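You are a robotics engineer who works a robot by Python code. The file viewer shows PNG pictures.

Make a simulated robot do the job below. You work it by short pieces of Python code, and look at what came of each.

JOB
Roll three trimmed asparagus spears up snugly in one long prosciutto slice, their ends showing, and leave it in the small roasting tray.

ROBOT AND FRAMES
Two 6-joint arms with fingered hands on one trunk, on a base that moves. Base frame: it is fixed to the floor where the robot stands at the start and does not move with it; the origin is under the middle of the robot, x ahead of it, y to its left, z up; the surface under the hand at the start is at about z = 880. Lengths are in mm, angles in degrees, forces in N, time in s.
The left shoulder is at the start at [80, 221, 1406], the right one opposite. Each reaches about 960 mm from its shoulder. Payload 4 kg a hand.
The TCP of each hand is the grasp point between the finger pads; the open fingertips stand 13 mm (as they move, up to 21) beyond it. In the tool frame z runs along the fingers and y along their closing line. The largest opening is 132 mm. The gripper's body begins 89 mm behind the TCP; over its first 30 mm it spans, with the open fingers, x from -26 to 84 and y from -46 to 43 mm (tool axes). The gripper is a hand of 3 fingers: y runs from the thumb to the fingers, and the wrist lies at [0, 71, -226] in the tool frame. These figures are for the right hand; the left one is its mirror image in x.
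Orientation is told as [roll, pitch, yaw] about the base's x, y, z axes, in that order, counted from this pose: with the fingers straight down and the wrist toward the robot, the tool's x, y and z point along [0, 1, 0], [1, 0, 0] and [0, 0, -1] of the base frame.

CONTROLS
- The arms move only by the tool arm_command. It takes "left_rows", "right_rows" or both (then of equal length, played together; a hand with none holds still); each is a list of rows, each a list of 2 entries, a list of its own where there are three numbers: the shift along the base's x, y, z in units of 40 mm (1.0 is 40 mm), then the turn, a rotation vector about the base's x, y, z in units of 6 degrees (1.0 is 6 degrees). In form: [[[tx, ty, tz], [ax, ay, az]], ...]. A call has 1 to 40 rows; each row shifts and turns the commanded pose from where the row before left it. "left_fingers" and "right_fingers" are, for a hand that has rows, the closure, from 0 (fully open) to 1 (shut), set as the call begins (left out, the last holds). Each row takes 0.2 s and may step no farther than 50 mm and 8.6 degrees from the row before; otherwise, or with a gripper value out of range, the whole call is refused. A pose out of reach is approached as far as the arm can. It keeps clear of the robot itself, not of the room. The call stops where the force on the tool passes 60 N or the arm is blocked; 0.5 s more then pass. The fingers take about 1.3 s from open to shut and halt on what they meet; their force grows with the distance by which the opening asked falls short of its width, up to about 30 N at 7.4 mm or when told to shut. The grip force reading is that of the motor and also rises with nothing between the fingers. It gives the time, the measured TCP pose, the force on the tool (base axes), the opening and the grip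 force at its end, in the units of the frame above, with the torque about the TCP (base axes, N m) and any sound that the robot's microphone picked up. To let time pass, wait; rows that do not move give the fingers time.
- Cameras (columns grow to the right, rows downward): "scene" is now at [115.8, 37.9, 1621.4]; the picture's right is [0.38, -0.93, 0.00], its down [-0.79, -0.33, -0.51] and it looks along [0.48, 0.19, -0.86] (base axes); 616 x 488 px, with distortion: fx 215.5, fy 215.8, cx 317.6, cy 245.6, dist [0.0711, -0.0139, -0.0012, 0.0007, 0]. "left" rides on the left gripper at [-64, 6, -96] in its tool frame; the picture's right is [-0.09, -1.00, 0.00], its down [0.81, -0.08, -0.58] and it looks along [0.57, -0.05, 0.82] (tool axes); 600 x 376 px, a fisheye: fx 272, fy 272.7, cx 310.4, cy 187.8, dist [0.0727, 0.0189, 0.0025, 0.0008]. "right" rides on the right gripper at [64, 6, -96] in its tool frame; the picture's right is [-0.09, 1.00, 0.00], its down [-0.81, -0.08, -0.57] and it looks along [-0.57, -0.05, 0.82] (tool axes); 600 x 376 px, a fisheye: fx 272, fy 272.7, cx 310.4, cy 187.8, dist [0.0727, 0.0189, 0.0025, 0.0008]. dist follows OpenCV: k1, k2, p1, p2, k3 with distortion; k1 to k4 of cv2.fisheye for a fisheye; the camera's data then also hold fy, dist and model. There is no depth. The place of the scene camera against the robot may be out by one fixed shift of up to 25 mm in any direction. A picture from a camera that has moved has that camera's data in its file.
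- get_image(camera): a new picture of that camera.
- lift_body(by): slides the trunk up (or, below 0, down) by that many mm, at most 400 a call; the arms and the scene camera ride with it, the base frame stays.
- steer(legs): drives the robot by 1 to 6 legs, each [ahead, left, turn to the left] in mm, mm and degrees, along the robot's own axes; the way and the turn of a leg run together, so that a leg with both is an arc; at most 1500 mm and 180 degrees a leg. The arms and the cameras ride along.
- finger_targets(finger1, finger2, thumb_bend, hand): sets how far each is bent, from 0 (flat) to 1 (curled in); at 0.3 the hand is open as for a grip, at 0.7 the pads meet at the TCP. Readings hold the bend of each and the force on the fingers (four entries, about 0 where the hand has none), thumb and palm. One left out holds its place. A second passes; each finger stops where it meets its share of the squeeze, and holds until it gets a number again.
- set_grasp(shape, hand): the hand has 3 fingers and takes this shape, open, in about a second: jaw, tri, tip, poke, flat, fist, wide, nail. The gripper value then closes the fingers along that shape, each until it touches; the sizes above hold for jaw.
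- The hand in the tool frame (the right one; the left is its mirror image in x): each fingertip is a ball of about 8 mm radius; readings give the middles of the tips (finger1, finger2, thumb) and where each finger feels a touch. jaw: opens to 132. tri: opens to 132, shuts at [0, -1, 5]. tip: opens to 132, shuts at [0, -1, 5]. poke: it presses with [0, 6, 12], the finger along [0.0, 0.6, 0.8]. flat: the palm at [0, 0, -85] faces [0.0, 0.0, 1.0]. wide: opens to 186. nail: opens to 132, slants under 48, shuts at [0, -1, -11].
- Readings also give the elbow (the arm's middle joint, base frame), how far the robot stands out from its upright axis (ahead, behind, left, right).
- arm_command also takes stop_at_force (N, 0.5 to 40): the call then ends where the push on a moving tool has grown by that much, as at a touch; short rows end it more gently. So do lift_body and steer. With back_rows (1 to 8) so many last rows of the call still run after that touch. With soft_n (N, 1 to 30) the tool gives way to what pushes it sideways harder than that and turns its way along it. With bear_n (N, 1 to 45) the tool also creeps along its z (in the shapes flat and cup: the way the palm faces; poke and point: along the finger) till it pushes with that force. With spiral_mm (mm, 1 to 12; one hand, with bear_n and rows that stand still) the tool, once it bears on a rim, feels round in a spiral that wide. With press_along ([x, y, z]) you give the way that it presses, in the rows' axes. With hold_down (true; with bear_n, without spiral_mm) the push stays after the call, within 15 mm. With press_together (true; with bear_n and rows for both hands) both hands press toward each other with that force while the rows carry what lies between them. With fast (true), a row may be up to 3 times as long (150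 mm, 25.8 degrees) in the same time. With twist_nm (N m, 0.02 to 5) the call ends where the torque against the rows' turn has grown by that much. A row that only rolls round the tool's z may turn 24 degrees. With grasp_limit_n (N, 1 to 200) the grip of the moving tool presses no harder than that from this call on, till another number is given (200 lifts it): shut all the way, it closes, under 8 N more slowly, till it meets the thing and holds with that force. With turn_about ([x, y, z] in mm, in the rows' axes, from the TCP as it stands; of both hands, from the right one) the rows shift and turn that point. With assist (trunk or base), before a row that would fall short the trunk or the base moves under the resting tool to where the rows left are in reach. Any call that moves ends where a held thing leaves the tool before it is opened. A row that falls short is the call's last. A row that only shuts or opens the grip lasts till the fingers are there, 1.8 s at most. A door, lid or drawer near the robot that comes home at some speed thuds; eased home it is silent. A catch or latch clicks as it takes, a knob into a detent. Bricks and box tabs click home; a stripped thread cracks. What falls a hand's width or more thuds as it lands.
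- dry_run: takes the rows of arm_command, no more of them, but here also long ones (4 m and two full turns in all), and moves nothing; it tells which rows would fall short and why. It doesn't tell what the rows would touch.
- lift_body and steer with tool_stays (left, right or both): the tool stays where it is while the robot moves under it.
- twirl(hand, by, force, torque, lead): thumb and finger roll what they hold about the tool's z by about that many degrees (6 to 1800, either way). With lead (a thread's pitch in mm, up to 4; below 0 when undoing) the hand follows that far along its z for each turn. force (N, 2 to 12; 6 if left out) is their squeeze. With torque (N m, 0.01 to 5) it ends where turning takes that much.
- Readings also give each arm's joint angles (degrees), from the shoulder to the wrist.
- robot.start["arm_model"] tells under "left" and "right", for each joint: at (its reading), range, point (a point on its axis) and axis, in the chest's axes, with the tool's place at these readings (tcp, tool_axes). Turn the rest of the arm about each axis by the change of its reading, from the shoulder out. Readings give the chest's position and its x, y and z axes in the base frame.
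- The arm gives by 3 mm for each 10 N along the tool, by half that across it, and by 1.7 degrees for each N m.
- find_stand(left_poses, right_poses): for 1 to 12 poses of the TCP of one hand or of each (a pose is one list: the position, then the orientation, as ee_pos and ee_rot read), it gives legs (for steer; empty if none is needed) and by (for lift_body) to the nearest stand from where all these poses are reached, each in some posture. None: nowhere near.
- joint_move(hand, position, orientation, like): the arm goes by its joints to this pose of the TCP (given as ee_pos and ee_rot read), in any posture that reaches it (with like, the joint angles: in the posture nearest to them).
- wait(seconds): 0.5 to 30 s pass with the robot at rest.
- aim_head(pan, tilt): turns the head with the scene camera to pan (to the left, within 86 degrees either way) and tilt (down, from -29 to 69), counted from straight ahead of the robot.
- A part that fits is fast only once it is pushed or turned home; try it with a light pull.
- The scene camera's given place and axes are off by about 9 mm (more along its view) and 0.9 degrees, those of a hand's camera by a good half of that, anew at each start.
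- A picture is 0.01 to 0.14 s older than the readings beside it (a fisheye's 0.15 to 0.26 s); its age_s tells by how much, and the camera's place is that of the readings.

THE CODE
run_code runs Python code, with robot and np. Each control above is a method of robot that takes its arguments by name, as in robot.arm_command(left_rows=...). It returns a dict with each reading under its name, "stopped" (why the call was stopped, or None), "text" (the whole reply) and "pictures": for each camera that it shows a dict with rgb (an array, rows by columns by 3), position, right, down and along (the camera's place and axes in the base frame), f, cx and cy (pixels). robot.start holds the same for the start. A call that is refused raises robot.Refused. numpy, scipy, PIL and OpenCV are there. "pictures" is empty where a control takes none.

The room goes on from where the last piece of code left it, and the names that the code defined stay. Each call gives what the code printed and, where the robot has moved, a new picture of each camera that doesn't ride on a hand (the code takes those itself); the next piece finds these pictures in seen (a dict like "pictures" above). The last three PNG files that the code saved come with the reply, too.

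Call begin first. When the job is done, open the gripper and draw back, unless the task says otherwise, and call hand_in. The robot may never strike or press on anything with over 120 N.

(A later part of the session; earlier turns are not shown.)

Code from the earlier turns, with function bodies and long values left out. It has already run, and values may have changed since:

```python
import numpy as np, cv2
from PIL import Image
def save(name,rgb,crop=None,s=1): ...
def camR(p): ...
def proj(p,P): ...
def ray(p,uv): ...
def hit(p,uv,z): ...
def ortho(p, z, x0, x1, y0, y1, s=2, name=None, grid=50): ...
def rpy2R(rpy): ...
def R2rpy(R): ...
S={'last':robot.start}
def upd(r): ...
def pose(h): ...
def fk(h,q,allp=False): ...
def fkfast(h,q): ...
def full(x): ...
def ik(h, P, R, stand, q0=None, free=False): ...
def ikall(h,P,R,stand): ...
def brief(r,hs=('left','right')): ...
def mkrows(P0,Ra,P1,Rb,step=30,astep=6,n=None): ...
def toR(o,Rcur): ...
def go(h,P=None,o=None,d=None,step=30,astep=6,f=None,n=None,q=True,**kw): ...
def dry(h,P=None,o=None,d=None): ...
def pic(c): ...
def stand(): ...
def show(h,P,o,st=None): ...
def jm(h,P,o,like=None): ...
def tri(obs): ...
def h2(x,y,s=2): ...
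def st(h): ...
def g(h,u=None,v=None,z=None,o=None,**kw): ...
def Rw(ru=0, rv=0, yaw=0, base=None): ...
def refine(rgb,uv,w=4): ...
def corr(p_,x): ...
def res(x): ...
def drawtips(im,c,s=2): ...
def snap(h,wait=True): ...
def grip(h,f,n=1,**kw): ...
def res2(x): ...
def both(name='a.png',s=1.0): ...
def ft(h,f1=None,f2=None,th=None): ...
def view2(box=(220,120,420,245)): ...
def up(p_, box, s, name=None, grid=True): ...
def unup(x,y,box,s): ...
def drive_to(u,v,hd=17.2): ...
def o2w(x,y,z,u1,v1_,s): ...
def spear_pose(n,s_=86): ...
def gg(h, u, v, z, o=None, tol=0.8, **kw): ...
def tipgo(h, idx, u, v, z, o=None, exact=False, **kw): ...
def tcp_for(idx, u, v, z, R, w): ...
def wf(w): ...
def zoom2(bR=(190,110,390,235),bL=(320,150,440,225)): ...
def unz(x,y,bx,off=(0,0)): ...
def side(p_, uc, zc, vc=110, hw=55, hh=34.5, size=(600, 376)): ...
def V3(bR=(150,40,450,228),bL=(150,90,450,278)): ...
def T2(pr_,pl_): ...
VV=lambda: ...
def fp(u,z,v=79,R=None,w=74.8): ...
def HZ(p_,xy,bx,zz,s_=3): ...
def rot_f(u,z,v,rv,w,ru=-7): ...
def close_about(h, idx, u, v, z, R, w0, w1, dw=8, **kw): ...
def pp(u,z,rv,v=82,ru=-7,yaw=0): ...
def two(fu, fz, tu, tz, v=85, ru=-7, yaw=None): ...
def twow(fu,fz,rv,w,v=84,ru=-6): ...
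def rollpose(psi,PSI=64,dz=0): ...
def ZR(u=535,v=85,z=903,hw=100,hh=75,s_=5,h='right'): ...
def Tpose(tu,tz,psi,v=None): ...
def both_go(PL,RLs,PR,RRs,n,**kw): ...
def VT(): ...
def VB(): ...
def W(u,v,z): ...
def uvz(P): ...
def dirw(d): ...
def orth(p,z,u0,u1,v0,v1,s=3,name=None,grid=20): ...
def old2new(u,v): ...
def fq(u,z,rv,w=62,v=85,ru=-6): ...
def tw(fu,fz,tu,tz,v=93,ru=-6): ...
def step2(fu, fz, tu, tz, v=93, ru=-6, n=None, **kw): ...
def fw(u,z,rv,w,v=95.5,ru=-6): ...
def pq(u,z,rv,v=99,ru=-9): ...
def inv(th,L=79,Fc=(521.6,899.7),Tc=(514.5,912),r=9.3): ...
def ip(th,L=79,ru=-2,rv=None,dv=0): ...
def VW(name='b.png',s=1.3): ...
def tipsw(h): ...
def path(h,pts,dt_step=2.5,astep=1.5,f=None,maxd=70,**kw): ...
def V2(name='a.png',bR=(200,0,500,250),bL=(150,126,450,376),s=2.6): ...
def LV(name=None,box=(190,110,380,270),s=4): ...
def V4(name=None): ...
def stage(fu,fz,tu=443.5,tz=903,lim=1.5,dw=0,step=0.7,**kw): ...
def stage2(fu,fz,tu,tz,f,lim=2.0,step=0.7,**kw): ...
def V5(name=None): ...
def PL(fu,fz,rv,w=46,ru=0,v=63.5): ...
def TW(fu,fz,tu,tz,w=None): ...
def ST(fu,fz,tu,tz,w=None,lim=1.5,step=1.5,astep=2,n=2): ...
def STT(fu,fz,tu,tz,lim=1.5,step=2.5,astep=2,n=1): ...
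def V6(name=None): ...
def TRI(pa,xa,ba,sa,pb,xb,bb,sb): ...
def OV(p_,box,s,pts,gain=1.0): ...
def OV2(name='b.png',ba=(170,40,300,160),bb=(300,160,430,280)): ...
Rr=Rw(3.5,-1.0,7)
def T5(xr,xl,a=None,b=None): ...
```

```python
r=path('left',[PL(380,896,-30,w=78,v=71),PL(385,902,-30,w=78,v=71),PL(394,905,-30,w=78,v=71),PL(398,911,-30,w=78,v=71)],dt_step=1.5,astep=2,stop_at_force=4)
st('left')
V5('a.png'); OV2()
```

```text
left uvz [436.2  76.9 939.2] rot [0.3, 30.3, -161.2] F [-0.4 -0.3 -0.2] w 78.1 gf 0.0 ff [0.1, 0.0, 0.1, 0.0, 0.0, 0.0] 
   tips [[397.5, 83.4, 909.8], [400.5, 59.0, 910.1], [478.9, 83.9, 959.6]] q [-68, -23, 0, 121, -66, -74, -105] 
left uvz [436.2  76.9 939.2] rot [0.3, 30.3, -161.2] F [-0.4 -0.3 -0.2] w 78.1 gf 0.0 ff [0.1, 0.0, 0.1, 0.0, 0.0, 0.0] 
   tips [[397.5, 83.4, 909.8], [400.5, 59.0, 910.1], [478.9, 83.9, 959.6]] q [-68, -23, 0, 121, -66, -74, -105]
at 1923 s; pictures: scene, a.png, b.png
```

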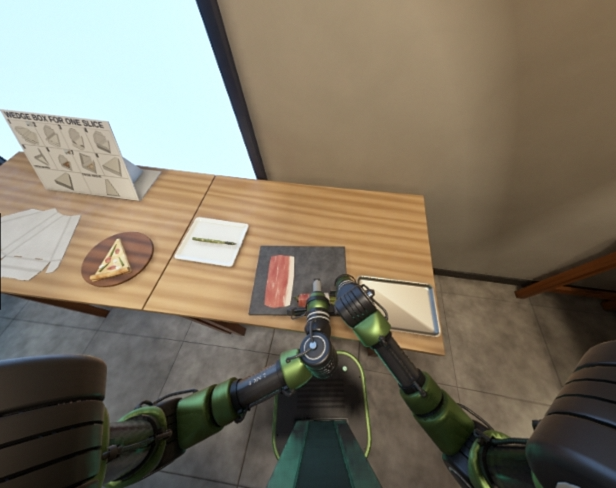

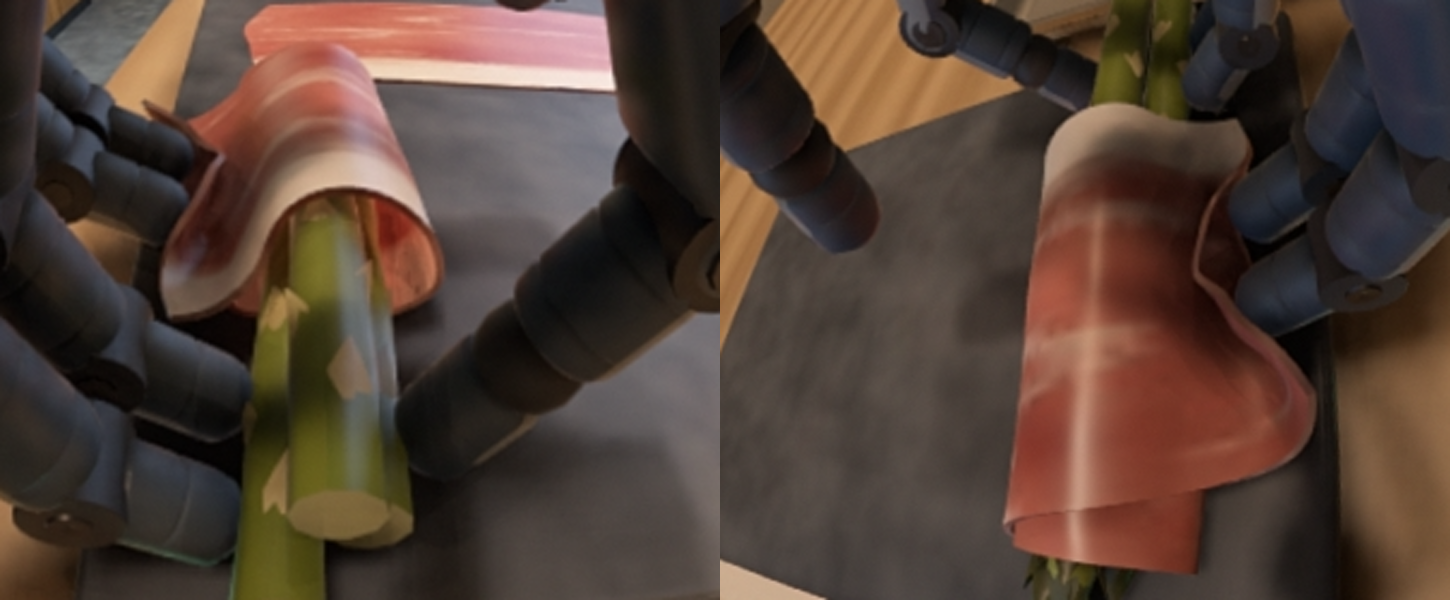

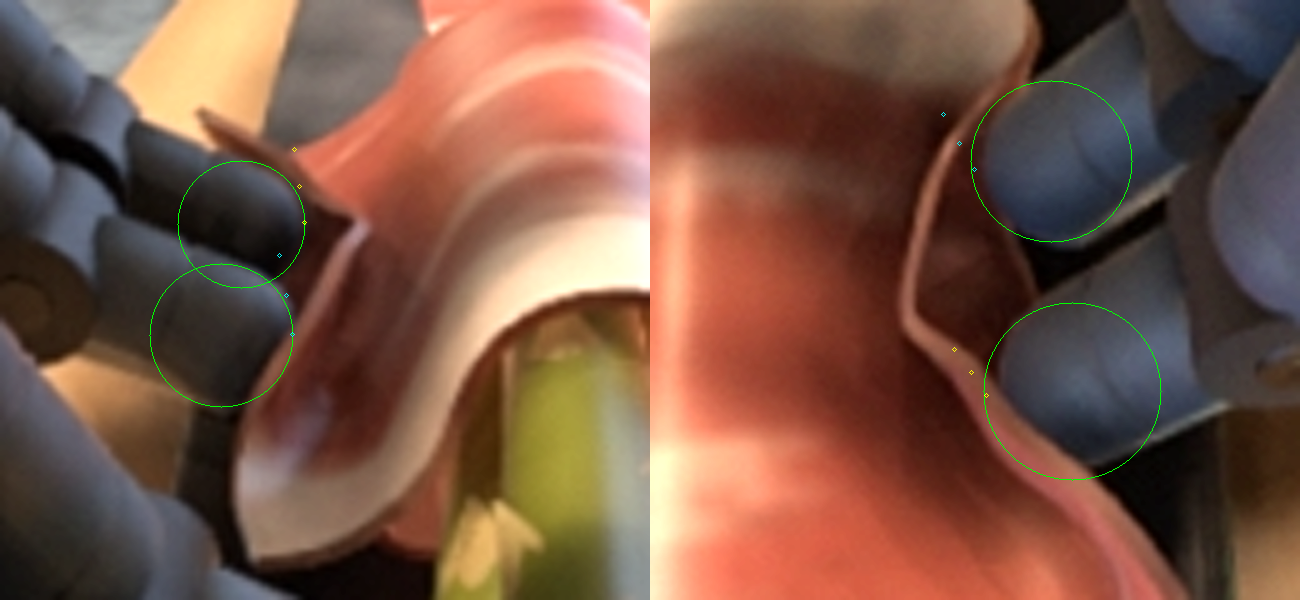

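```python
r=path('left',[PL(394,915,-30,w=78,v=71)],dt_step=1.5,astep=2)
def CL(fu,fz,rv,w0,w1,v,dw=6,lim=3.0):
    # close with the fingers standing still
    for w_ in np.linspace(w0,w1,int(np.ceil(abs(w0-w1)/dw))+1)[1:]:
        p=PL(fu,fz,rv,w=max(w_,0),v=v); P0,Ra=pose('left')
        rows=mkrows(P0,Ra,W(*p[:3]),p[3],30,4,1)
        r=upd(robot.arm_command(left_rows=rows,left_fingers=float(wf(max(w_,0))),grasp_limit_n=lim))
        T_=tipsw('left'); print(round(w_),np.round(T_[:2].mean(0),1),np.round(T_[2],1),r['left_finger forces'],r['stopped'])
CL(394,915,-30,78,54,71,dw=6)
V5('a.png'); OV2()
```

```text
left uvz [431.9  76.  942.3] rot [-0.3, 29.8, -162.0] F [-0.7 -0.7  1.2] w 78.1 gf 0.0 ff [0.1, 0.0, 0.0, 0.0, 0.1, 0.0] 
   tips [[392.9, 83.1, 913.3], [395.8, 58.7, 913.4], [474.9, 82.5, 962.4]] q [-69, -23, 0, 122, -66, -75, -107] 
72 [395.   70.2 914.3] [468.2  81.2 960.4] [0.1, 0.0, 0.1, 0.0, 0.0, 0.1] None
66 [392.6  70.3 914.7] [462.9  79.1 956.9] [0.0, 0.0, 0.0, 0.0, 0.0, 0.0] None
60 [395.5  71.2 915.4] [460.1  79.8 954.9] [0.0, 0.1, 0.0, 0.1, 0.0, 0.0] None
54 [396.7  72.8 914.2] [456.2  80.8 949.8] [0.0, 0.1, 0.0, 0.0, 0.0, 0.0] None
at 1931 s; pictures: scene, a.png, b.png
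```

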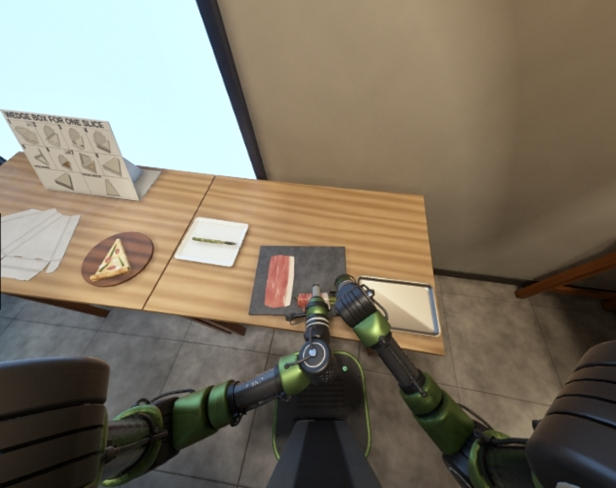

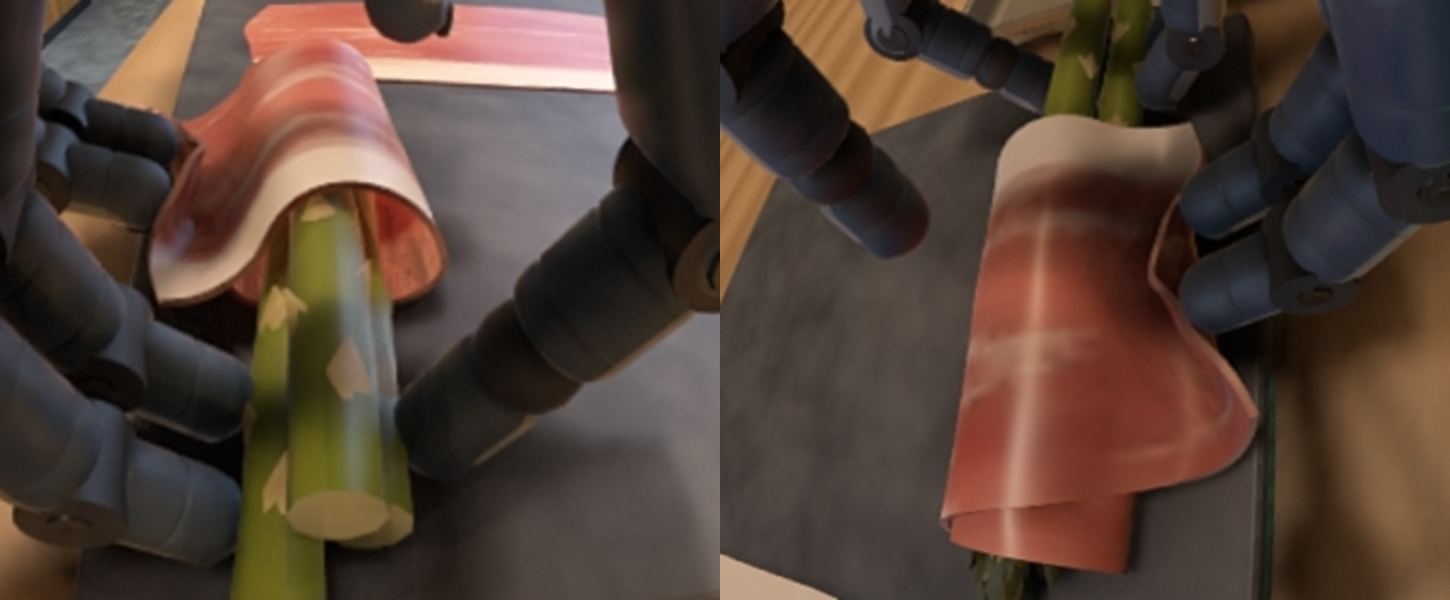

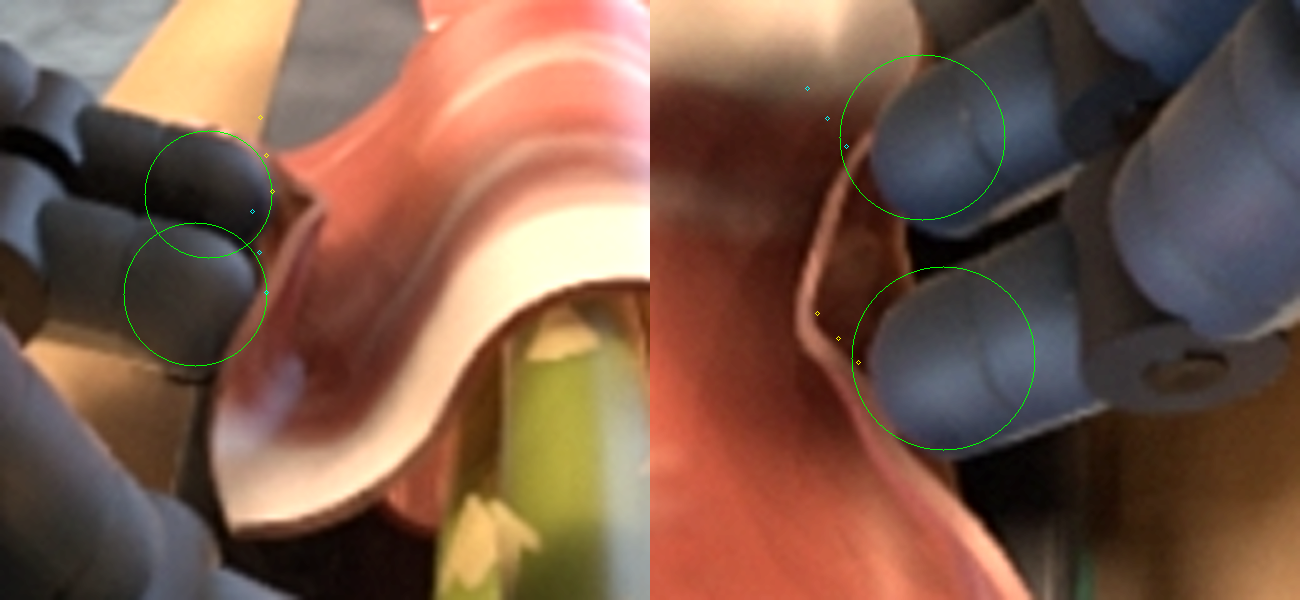

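```python
VL=76
r=path('left',[PL(380,912,-30,w=54,v=71),PL(358,908,-30,w=54,v=71)],dt_step=2,astep=2)
ST(355,906,402,931,step=2)
V5('a.png')
print(T5((99,207),(1133,320)))
```

```text
left uvz [385.   74.  929.5] rot [-0.2, 30.1, -161.6] F [-0.3 -0.2 -0.1] w 53.6 gf 0.0 ff [0.1, 0.0, 0.0, 0.1, 0.1, 0.0] 
   tips [[355.2, 81.6, 907.3], [359.2, 58.3, 907.7], [417.8, 77.8, 943.3]] q [-80, -26, 0, 122, -69, -84, -99] 
left uvz [374.6  77.2 923.4] rot [0.2, 26.8, -161.3] F [0.6 0.3 0.2] w 36.5 gf 0.1 ff [0.0, 0.1, 0.1, 0.1, 0.1, 0.0] 
   tips [[351.0, 86.7, 906.2], [355.9, 62.4, 907.0], [401.0, 80.8, 932.6]] q [-80, -26, 0, 123, -66, -85, -99] 
(array([371.5,  86.1, 890.8]), 3.34)
at 1941 s; pictures: scene, a.png
```

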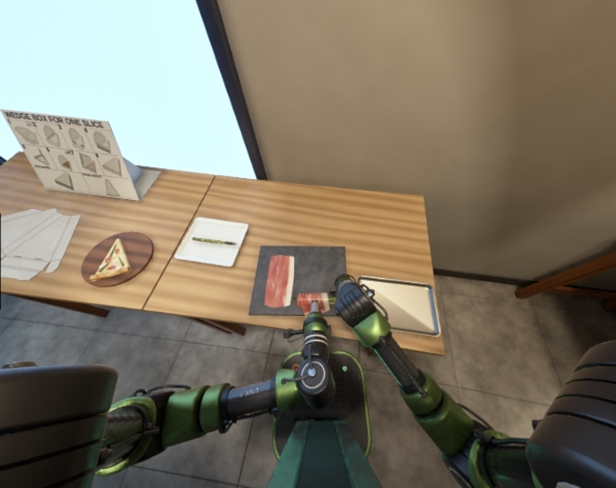

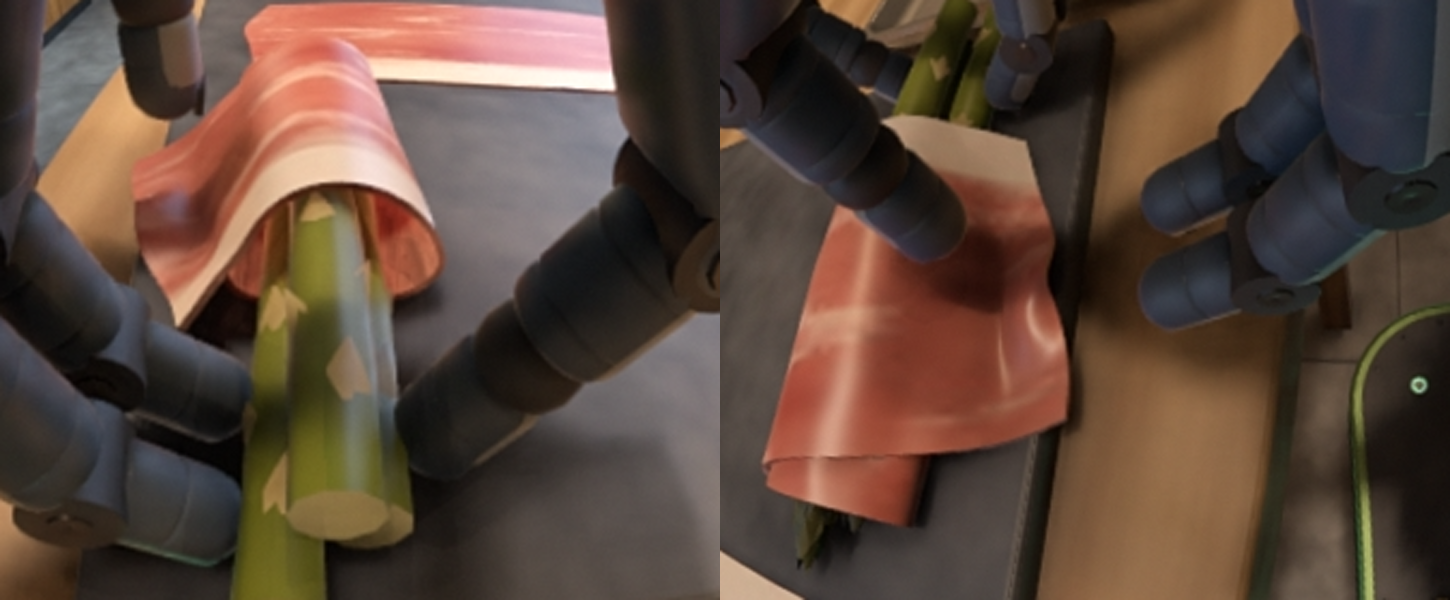

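```python
print(T5((133,197),(1048,280)), T5((135,235),(1054,238)), T5((136,160),(1065,420)), T5((178,328),(1027,141)))
bL=(130,96,470,376); sL=730/340
def HL(x,y,z): return HZ(S['L'],(x-720,y),bL,z,sL)
def HR(x,y,z): return HZ(S['R'],(x,y),(150,20,450,270),z,2.4)
print(HL(1078,130,891),HL(1015,560,891),HR(195,30,891),HR(135,260,891))
Image.fromarray(np.hstack([OV(S['R'],(185,60,295,170),6,[],1.3),OV(S['L'],(210,170,320,310),660/140,[],1.5)[:660]])).save('a.png')
```

```text
(array([388.3,  78.7, 900.2]), 0.22) (array([391.5,  65.4, 897.7]), 0.34) (array([379.8, 110.3, 892.7]), 0.32) (array([409.1,  31.5, 899. ]), 0.37)
[397.1  22.5 891. ] [384.8 142.5 891. ] [376.8 228.2 891. ] [390.7  64.  891. ]
at 1941 s; pictures: a.png
```

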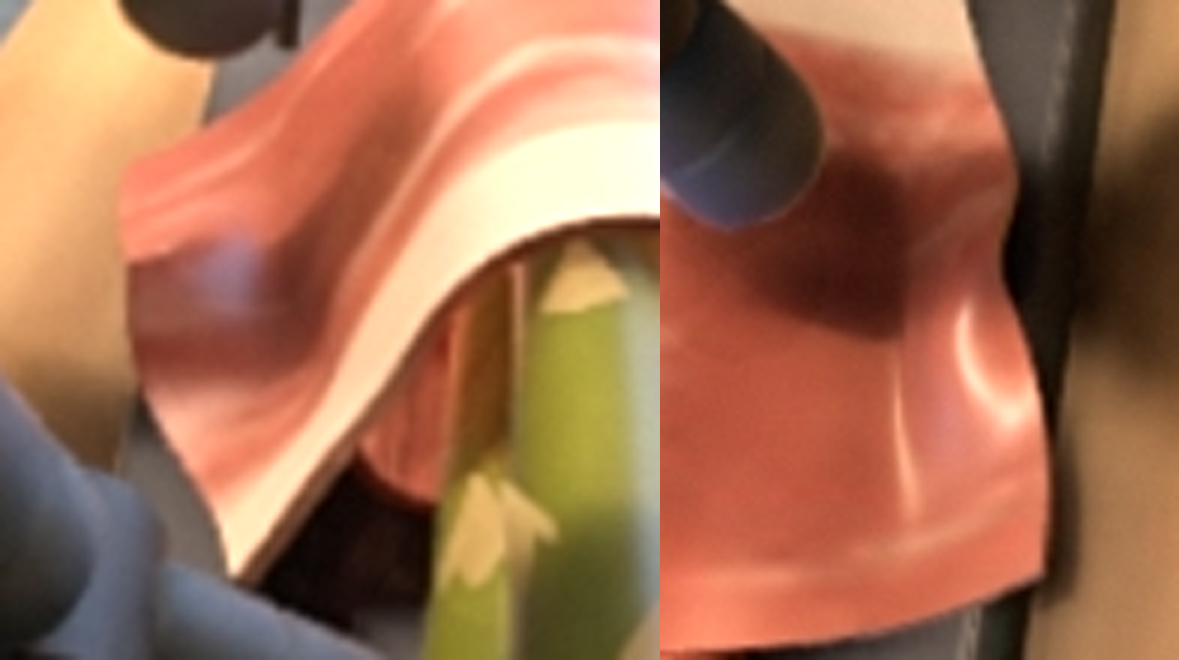

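```python
VL=75
p,w_,rv_=TW(357,896,407,913); print(w_,rv_)
r=path('left',[p],dt_step=2,astep=2,f=wf(w_)); st('left')
p,w_,rv_=TW(353.5,892,405,904.5); print(w_,rv_)
r=path('left',[p],dt_step=1,astep=1,stop_at_force=2.5); st('left')
V5('a.png')
```

```text
36.410983706043574 -17.693046729886742
left uvz [380.7  72.3 908.9] rot [-0.1, 17.6, -161.8] F [0.4 0.1 0.3] w 36.5 gf 0.0 ff [0.1, 0.1, 0.0, 0.0, 0.0, 0.1] 
   tips [[354.7, 81.7, 895.5], [359.6, 57.4, 895.9], [408.3, 75.8, 913.7]] q [-71, -24, 0, 123, -55, -80, -107] 
left uvz [380.7  72.3 908.9] rot [-0.1, 17.6, -161.8] F [0.4 0.1 0.3] w 36.5 gf 0.0 ff [0.1, 0.1, 0.0, 0.0, 0.0, 0.1] 
   tips [[354.7, 81.7, 895.5], [359.6, 57.4, 895.9], [408.3, 75.8, 913.7]] q [-71, -24, 0, 123, -55, -80, -107] 
36.59528280894442 -12.56170193661763
left uvz [378.   74.9 903.4] rot [-0.1, 12.5, -161.6] F [0.1 0.4 0.5] w 36.5 gf 0.0 ff [0.0, 0.1, 0.0, 0.1, 0.0, 0.0] 
   tips [[350.9, 84.1, 892.2], [355.8, 59.9, 892.5], [405.8, 78.6, 905.7]] q [-68, -24, 0, 124, -49, -80, -111] 
left uvz [378.   74.9 903.4] rot [-0.1, 12.5, -161.6] F [0.1 0.4 0.5] w 36.5 gf 0.0 ff [0.0, 0.1, 0.0, 0.1, 0.0, 0.0] 
   tips [[350.9, 84.1, 892.2], [355.8, 59.9, 892.5], [405.8, 78.6, 905.7]] q [-68, -24, 0, 124, -49, -80, -111]
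at 1948 s; pictures: scene, a.png
```

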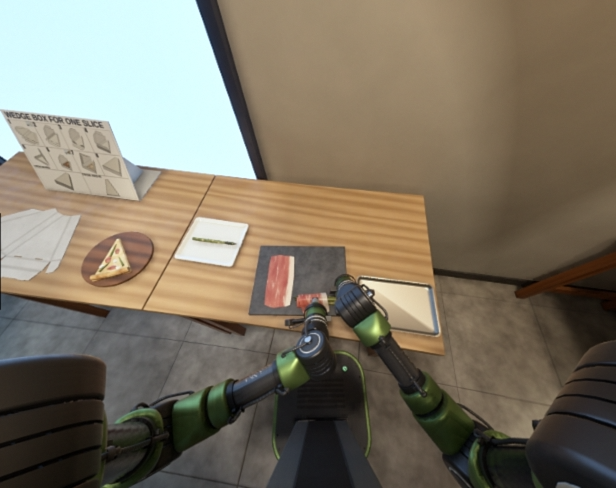

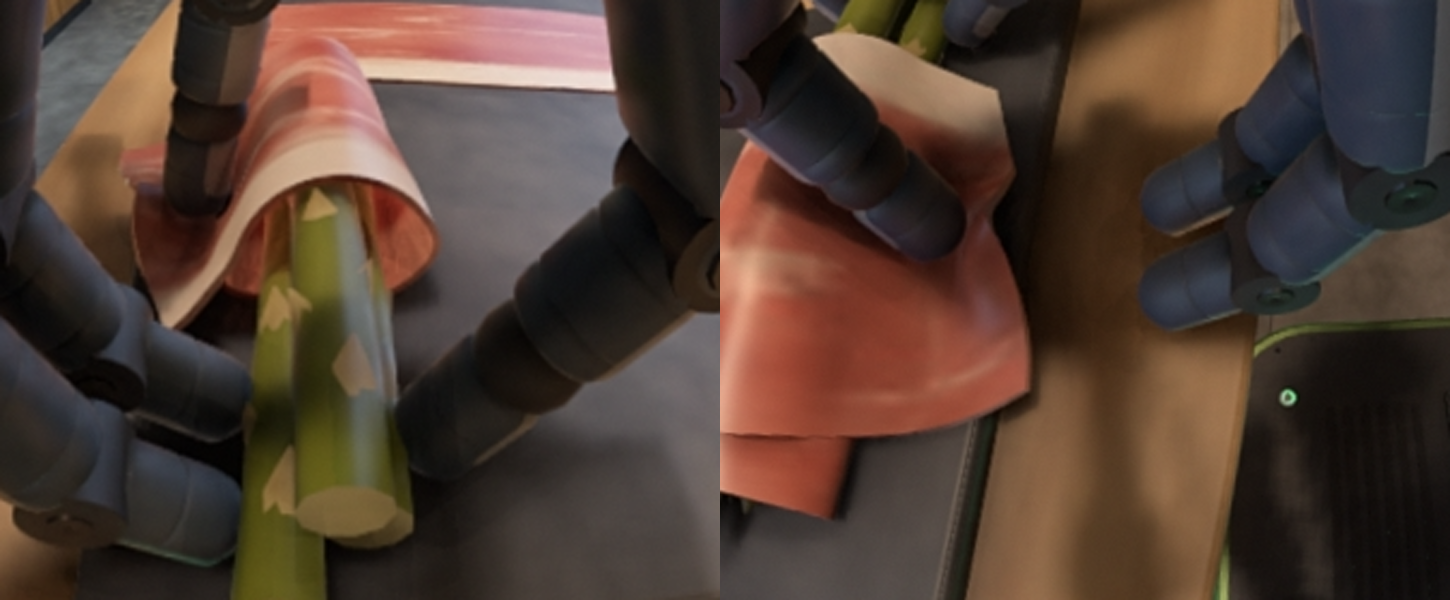

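```python
for a_ in [(361,891,404.5,906),(369,890.5,404.5,906),(377,890.5,404,906)]:
    ST(*a_,step=4,astep=3,n=1,lim=2)
V5('a.png')
```

```text
left uvz [381.7  76.3 902.2] rot [-0.1, 17.8, -161.4] F [-0.7  0.6  0.2] w 30.4 gf 0.0 ff [0.1, 0.0, 0.0, 0.1, 0.0, 0.0] 
   tips [[360.2, 85.7, 890.7], [364.1, 61.5, 890.3], [406.0, 79.3, 905.4]] q [-71, -25, 0, 122, -55, -79, -106] 
left uvz [384.3  73.4 901.8] rot [0.0, 22.1, -161.5] F [-0.1  1.1 -0.7] w 23.1 gf 0.0 ff [0.0, 0.1, 0.1, 0.1, 0.1, 0.0] 
   tips [[365.8, 82.8, 889.7], [371.5, 59.9, 890.9], [405.2, 76.4, 905.5]] q [-74, -25, 0, 120, -60, -80, -102] 
left uvz [389.6  75.1 902.1] rot [0.1, 28.3, -161.5] F [ 0.5 -0.3  0.4] w 16.0 gf 0.0 ff [0.0, 0.0, 0.0, 0.0, 0.0, 0.0] 
   tips [[377.3, 85.4, 890.8], [379.1, 61.7, 889.8], [405.6, 77.7, 905.5]] q [-78, -25, 0, 118, -68, -81, -96]
at 1955 s; pictures: scene, a.png
```

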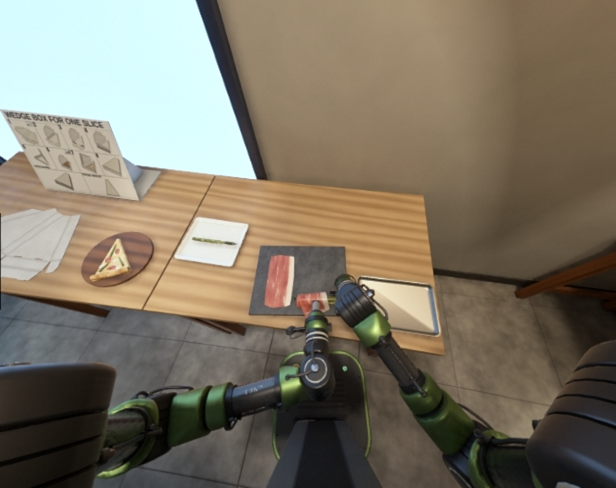

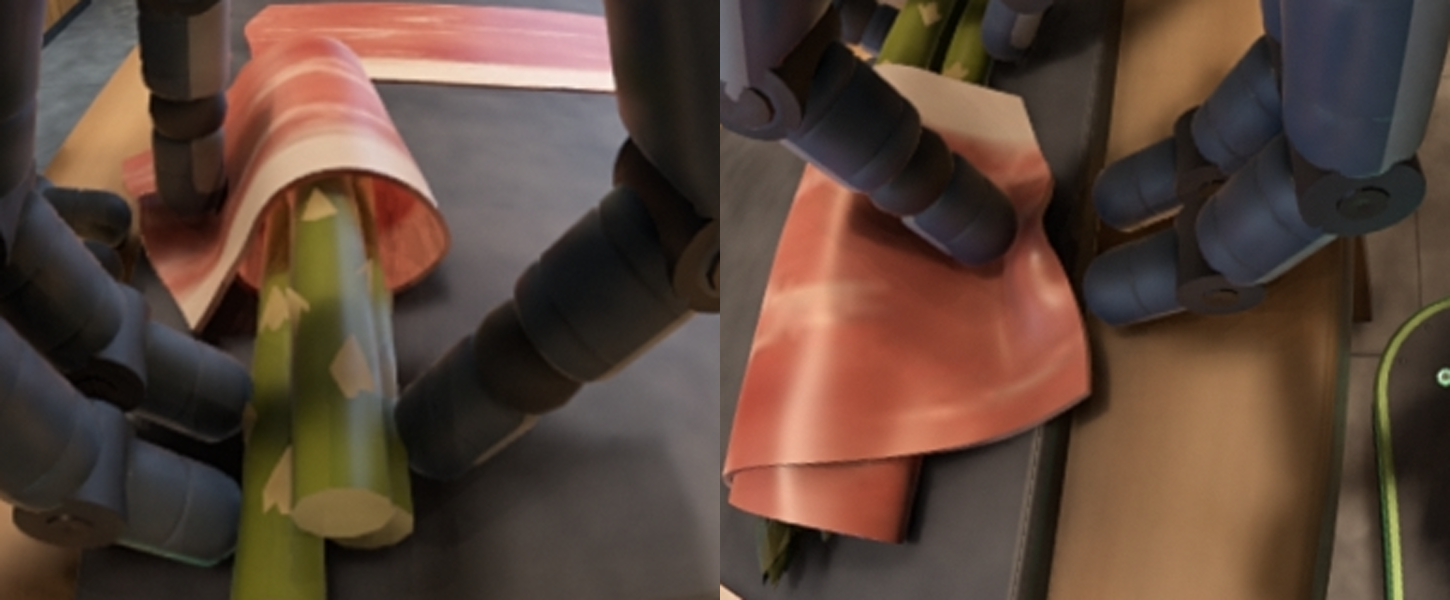

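```python
p,w_,rv_=TW(375.5,894,406,905,w=16); 
r=path('left',[p],dt_step=1.5,astep=1.5); st('left')
p,w_,rv_=TW(375.5,889.5,406,900.5,w=16)
r=path('left',[p],dt_step=0.6,astep=1,stop_at_force=1.5); st('left')
V5('a.png')
```

```text
left uvz [388.1  74.4 903.6] rot [-0.2, 17.9, -161.4] F [-0.2  0.7  0.6] w 16.6 gf 0.0 ff [0.0, 0.1, 0.1, 0.1, 0.1, 0.1] 
   tips [[374.0, 84.4, 894.5], [375.7, 60.7, 893.7], [405.7, 76.9, 904.5]] q [-70, -24, 0, 122, -55, -79, -107] 
left uvz [388.1  74.4 903.6] rot [-0.2, 17.9, -161.4] F [-0.2  0.7  0.6] w 16.6 gf 0.0 ff [0.0, 0.1, 0.1, 0.1, 0.1, 0.1] 
   tips [[374.0, 84.4, 894.5], [375.7, 60.7, 893.7], [405.7, 76.9, 904.5]] q [-70, -24, 0, 122, -55, -79, -107] 
left uvz [387.3  76.1 901.4] rot [-0.1, 18.0, -161.6] F [-0.8 -0.5  2.4] w 14.4 gf 0.1 ff [0.0, 0.1, 0.0, 0.0, 0.0, 0.1] 
   tips [[373.2, 86.2, 892.3], [374.9, 62.5, 891.5], [403.6, 78.3, 903.0]] q [-70, -24, 0, 122, -55, -78, -107] STOP stopped in row 7 (left hand): the force on the tool changed by as much as was asked; the commanded pose now lies on the row's line, as far along as the tool got
left uvz [387.3  76.1 901.4] rot [-0.1, 18.0, -161.6] F [-0.8 -0.5  2.4] w 14.4 gf 0.1 ff [0.0, 0.1, 0.0, 0.0, 0.0, 0.1] 
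   tips [[373.2, 86.2, 892.3], [374.9, 62.5, 891.5], [403.6, 78.3, 903.0]] q [-70, -24, 0, 122, -55, -78, -107] STOP stopped in row 7 (left hand): the force on the tool changed by as much as was asked; the commanded pose now lies on the row's line, as far along as the tool got
at 1962 s; pictures: scene, a.png
```

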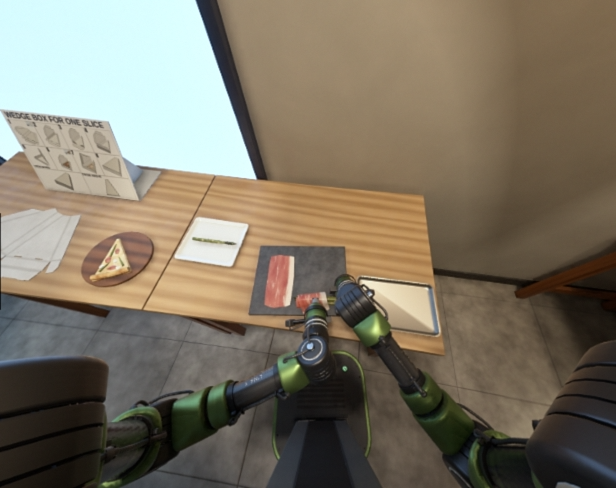

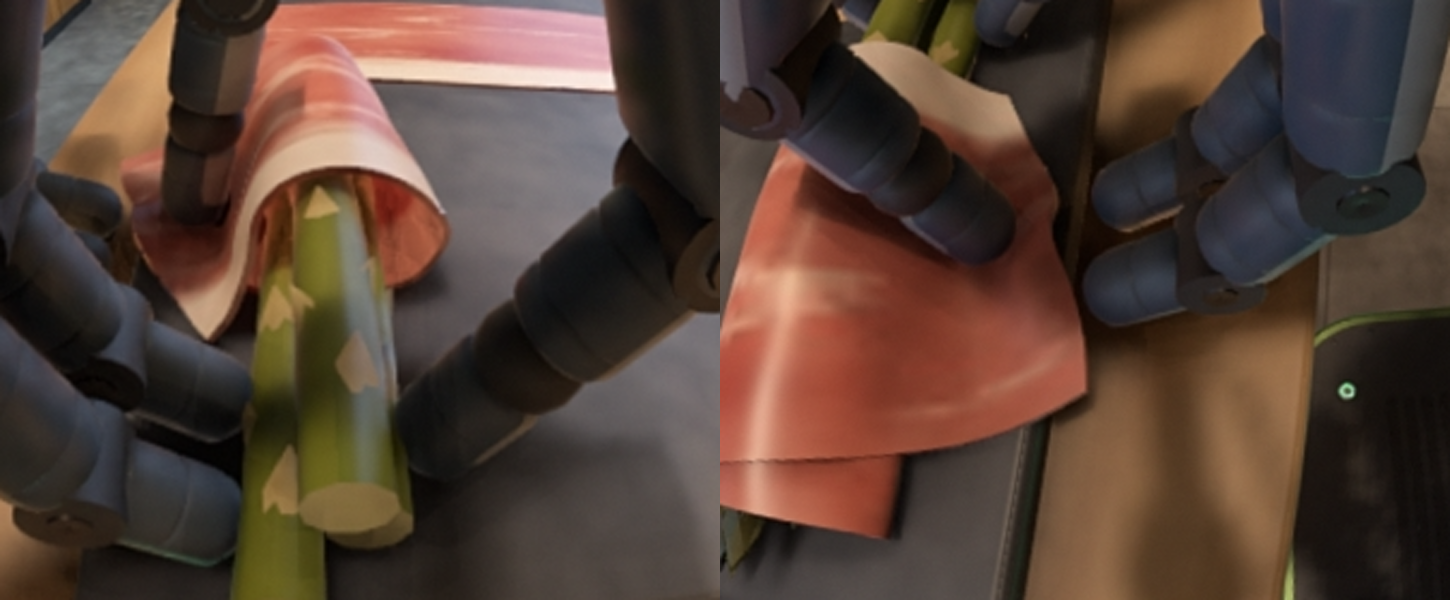

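```python
c=uvz(pose('left')[0]); Rl=pose('left')[1]
r=path('left',[(c[0]-9,c[1]-0.5,c[2]-0.2,Rl)],dt_step=1.2); st('left')
V5('a.png')
```

```text
left uvz [379.5  75.1 902.6] rot [-0.1, 18.0, -161.5] F [1.  0.8 1.7] w 15.2 gf 0.1 ff [0.1, 0.0, 0.1, 0.1, 0.0, 0.0] 
   tips [[365.4, 85.2, 893.5], [367.1, 61.5, 892.7], [395.8, 77.2, 903.2]] q [-72, -25, 0, 122, -56, -80, -106] 
left uvz [379.5  75.1 902.6] rot [-0.1, 18.0, -161.5] F [1.  0.8 1.7] w 15.2 gf 0.1 ff [0.1, 0.0, 0.1, 0.1, 0.0, 0.0] 
   tips [[365.4, 85.2, 893.5], [367.1, 61.5, 892.7], [395.8, 77.2, 903.2]] q [-72, -25, 0, 122, -56, -80, -106]
at 1968 s; pictures: scene, a.png
```

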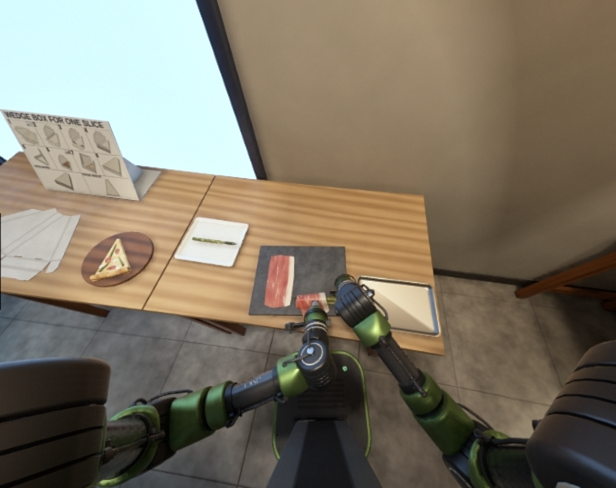

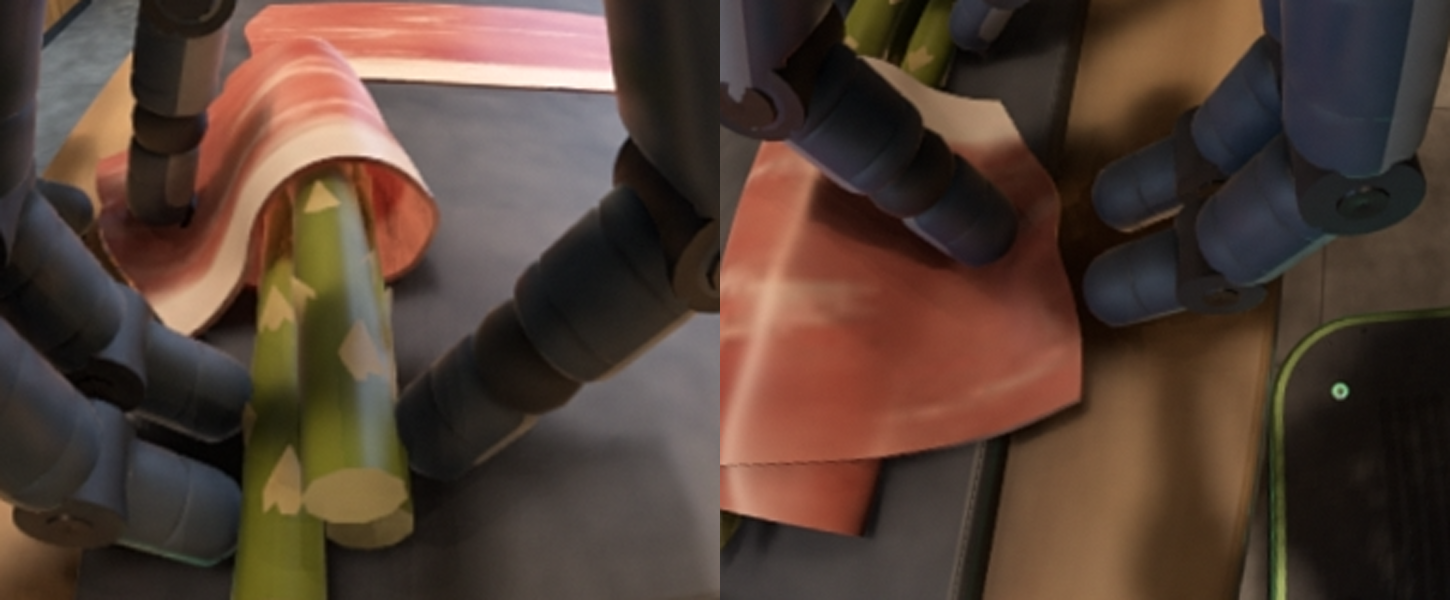

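```python
p1,_,_=TW(367,893,396,906.5,w=15.5); p2,_,_=TW(372,890.3,400,905.8,w=15.5)
r=path('left',[p1,p2],dt_step=1.5,astep=2); st('left')
ST(378,890.3,400,905.8,step=3,astep=3,n=1,lim=2)
V5('a.png')
```

```text
left uvz [383.   75.1 900.2] rot [0.4, 27.3, -161.4] F [-0.3 -1.  -0.3] w 14.2 gf 0.1 ff [0.0, 0.1, 0.0, 0.0, 0.1, 0.1] 
   tips [[370.5, 85.3, 889.1], [372.3, 61.6, 888.2], [399.7, 77.3, 902.8]] q [-78, -26, 0, 118, -67, -81, -96] 
left uvz [383.   75.1 900.2] rot [0.4, 27.3, -161.4] F [-0.3 -1.  -0.3] w 14.2 gf 0.1 ff [0.0, 0.1, 0.0, 0.0, 0.1, 0.1] 
   tips [[370.5, 85.3, 889.1], [372.3, 61.6, 888.2], [399.7, 77.3, 902.8]] q [-78, -26, 0, 118, -67, -81, -96] 
left uvz [386.8  73.2 901.4] rot [-0.1, 32.8, -161.5] F [ 0.  -1.   0.4] w 12.1 gf 2.5 ff [0.0, 0.1, 0.0, 0.0, 0.1, 0.0] 
   tips [[375.3, 84.0, 889.7], [379.8, 60.3, 889.7], [400.7, 75.4, 906.0]] q [-82, -26, 0, 116, -73, -83, -92]
at 1974 s; pictures: scene, a.png
```

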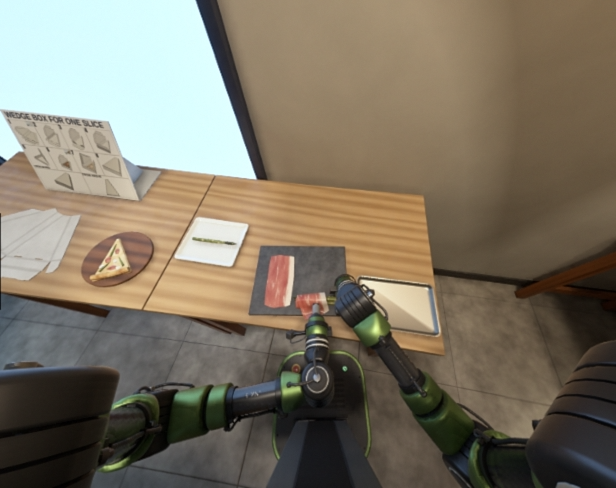

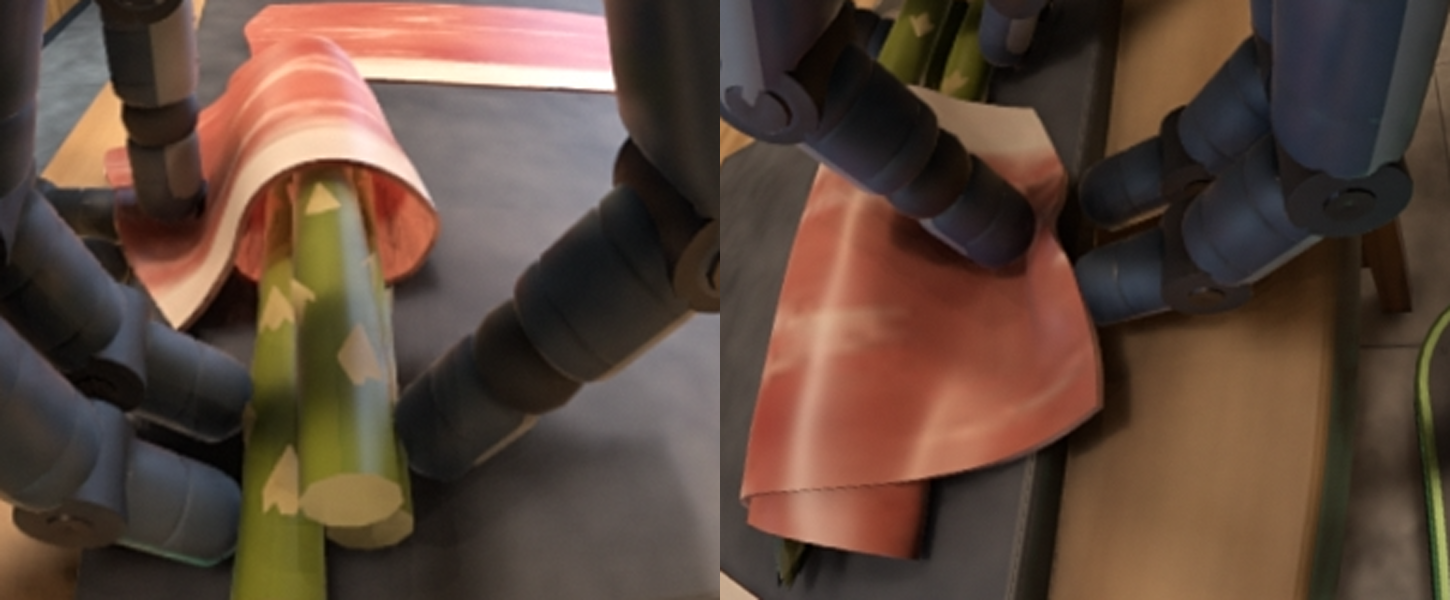

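```python
p,_,_=TW(375,894,400.5,905.5,w=12); r=path('left',[p],dt_step=1.5,astep=2)
p,_,_=TW(375,890.5,400.5,902,w=12); r=path('left',[p],dt_step=0.6,astep=1,stop_at_force=1.2); st('left')
c=uvz(pose('left')[0]); Rl=pose('left')[1]
r=path('left',[(c[0]-7,c[1]-0.5,c[2]-0.3,Rl)],dt_step=1.2); st('left')
c=uvz(pose('left')[0])
r=path('left',[(c[0]-1,c[1],c[2]+9,Rl)],dt_step=2); st('left')
V5('a.png')
```

```text
left uvz [386.3  76.7 905. ] rot [-0.3, 22.3, -161.7] F [ 1.  -0.4 -0.6] w 9.5 gf 0.5 ff [0.0, 0.0, 0.0, 0.0, 0.0, 0.1] 
   tips [[374.6, 86.8, 895.6], [378.2, 63.4, 894.9], [398.5, 78.9, 906.2]] q [-74, -25, 0, 121, -60, -80, -103] 
left uvz [386.   75.4 902.2] rot [0.0, 22.4, -161.5] F [ 0.6 -0.   1.1] w 9.5 gf 0.4 ff [0.0, 0.0, 0.1, 0.0, 0.0, 0.0] 
   tips [[374.2, 85.3, 892.8], [377.8, 62.0, 892.2], [398.2, 77.6, 903.4]] q [-74, -25, 0, 120, -61, -79, -102] STOP stopped in row 7 (left hand): the force on the tool changed by as much as was asked; the commanded pose now lies on the row's line, as far along as the tool got
left uvz [386.   75.4 902.2] rot [0.0, 22.4, -161.5] F [ 0.6 -0.   1.1] w 9.5 gf 0.4 ff [0.0, 0.0, 0.1, 0.0, 0.0, 0.0] 
   tips [[374.2, 85.3, 892.8], [377.8, 62.0, 892.2], [398.2, 77.6, 903.4]] q [-74, -25, 0, 120, -61, -79, -102] STOP stopped in row 7 (left hand): the force on the tool changed by as much as was asked; the commanded pose now lies on the row's line, as far along as the tool got
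left uvz [378.9  75.5 901.3] rot [0.0, 22.4, -161.5] F [-0.1  0.4  1. ] w 9.6 gf 0.6 ff [0.1, 0.0, 0.1, 0.0, 0.1, 0.0] 
   tips [[367.1, 85.4, 891.9], [370.7, 62.1, 891.3], [392.2, 77.8, 902.9]] q [-75, -25, 0, 121, -61, -81, -101] 
left uvz [378.9  75.5 901.3] rot [0.0, 22.4, -161.5] F [-0.1  0.4  1. ] w 9.6 gf 0.6 ff [0.1, 0.0, 0.1, 0.0, 0.1, 0.0] 
   tips [[367.1, 85.4, 891.9], [370.7, 62.1, 891.3], [392.2, 77.8, 902.9]] q [-75, -25, 0, 121, -61, -81, -101] 
left uvz [377.9  76.  911.3] rot [0.0, 22.3, -161.6] F [ 0.9 -0.5  0.5] w 12.1 gf 0.0 ff [0.0, 0.0, 0.0, 0.1, 0.1, 0.1] 
   tips [[366.1, 85.9, 901.9], [369.7, 62.6, 901.3], [392.9, 77.9, 914.1]] q [-76, -26, 0, 122, -61, -82, -102] 
left uvz [377.9  76.  911.3] rot [0.0, 22.3, -161.6] F [ 0.9 -0.5  0.5] w 12.1 gf 0.0 ff [0.0, 0.0, 0.0, 0.1, 0.1, 0.1] 
   tips [[366.1, 85.9, 901.9], [369.7, 62.6, 901.3], [392.9, 77.9, 914.1]] q [-76, -26, 0, 122, -61, -82, -102]
at 1984 s; pictures: scene, a.png
```

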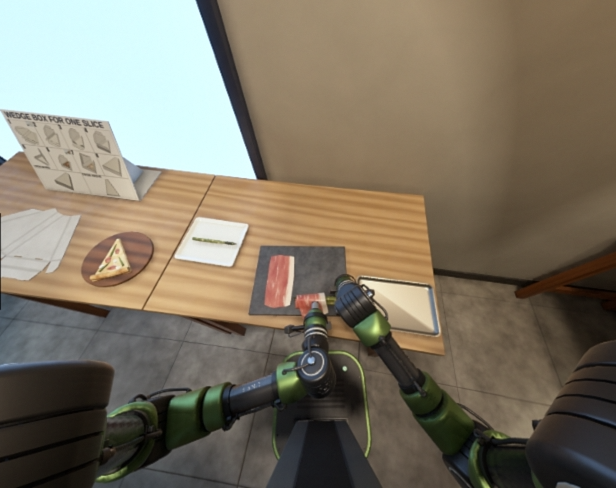

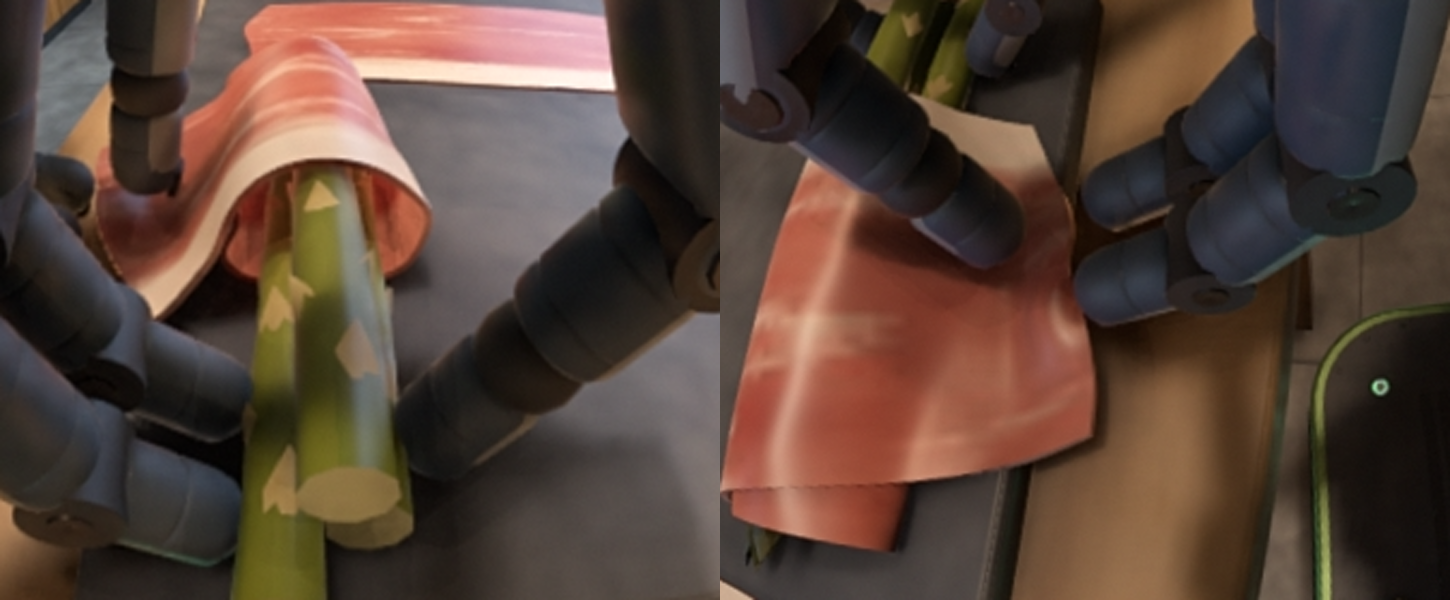

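```python
VL=74
ST(362,897,394,913,step=2,astep=2,n=2,lim=2)
p,w_,_=TW(364,890.5,395,910.5); print(w_)
r=path('left',[p],dt_step=1.5,astep=2); st('left')
ST(372,890.5,399.5,909,step=3,astep=3,n=1,lim=2)
ST(379.5,890.5,403,907.5,step=3,astep=3,n=1,lim=2)
V5('a.png')
```

```text
left uvz [375.9  73.2 907.8] rot [0.0, 24.8, -161.1] F [ 0.4  0.4 -0.2] w 19.6 gf 0.0 ff [0.0, 0.1, 0.0, 0.0, 0.1, 0.0] 
   tips [[360.9, 83.0, 896.2], [364.7, 59.4, 896.6], [393.6, 75.8, 911.2]] q [-78, -25, 0, 121, -64, -83, -99] 
20.491733491393433
left uvz [377.1  73.9 905.1] rot [0.1, 31.4, -161.4] F [-0.2 -0.4  0. ] w 19.6 gf 0.0 ff [0.0, 0.0, 0.0, 0.0, 0.0, 0.1] 
   tips [[363.6, 84.0, 892.0], [367.1, 60.3, 892.5], [394.3, 76.3, 910.6]] q [-83, -26, 0, 117, -71, -85, -93] 
left uvz [377.1  73.9 905.1] rot [0.1, 31.4, -161.4] F [-0.2 -0.4  0. ] w 19.6 gf 0.0 ff [0.0, 0.0, 0.0, 0.0, 0.0, 0.1] 
   tips [[363.6, 84.0, 892.0], [367.1, 60.3, 892.5], [394.3, 76.3, 910.6]] q [-83, -26, 0, 117, -71, -85, -93] 
left uvz [383.   73.2 903.4] rot [0.2, 31.9, -161.5] F [ 0.3 -0.1  0.4] w 18.1 gf 0.0 ff [0.0, 0.0, 0.0, 0.1, 0.0, 0.1] 
   tips [[370.5, 83.6, 889.8], [374.0, 59.5, 891.3], [400.2, 75.6, 909.0]] q [-82, -26, 0, 116, -72, -84, -93] 
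left uvz [389.3  75.2 901.4] rot [-0.4, 34.2, -161.8] F [ 0.6  0.2 -1.4] w 13.6 gf 0.1 ff [0.1, 0.0, 0.0, 0.0, 0.0, 0.1] 
   tips [[379.1, 85.8, 889.7], [382.2, 61.7, 887.8], [403.7, 77.1, 906.8]] q [-82, -25, 0, 115, -74, -83, -92]
at 1992 s; pictures: scene, a.png
```

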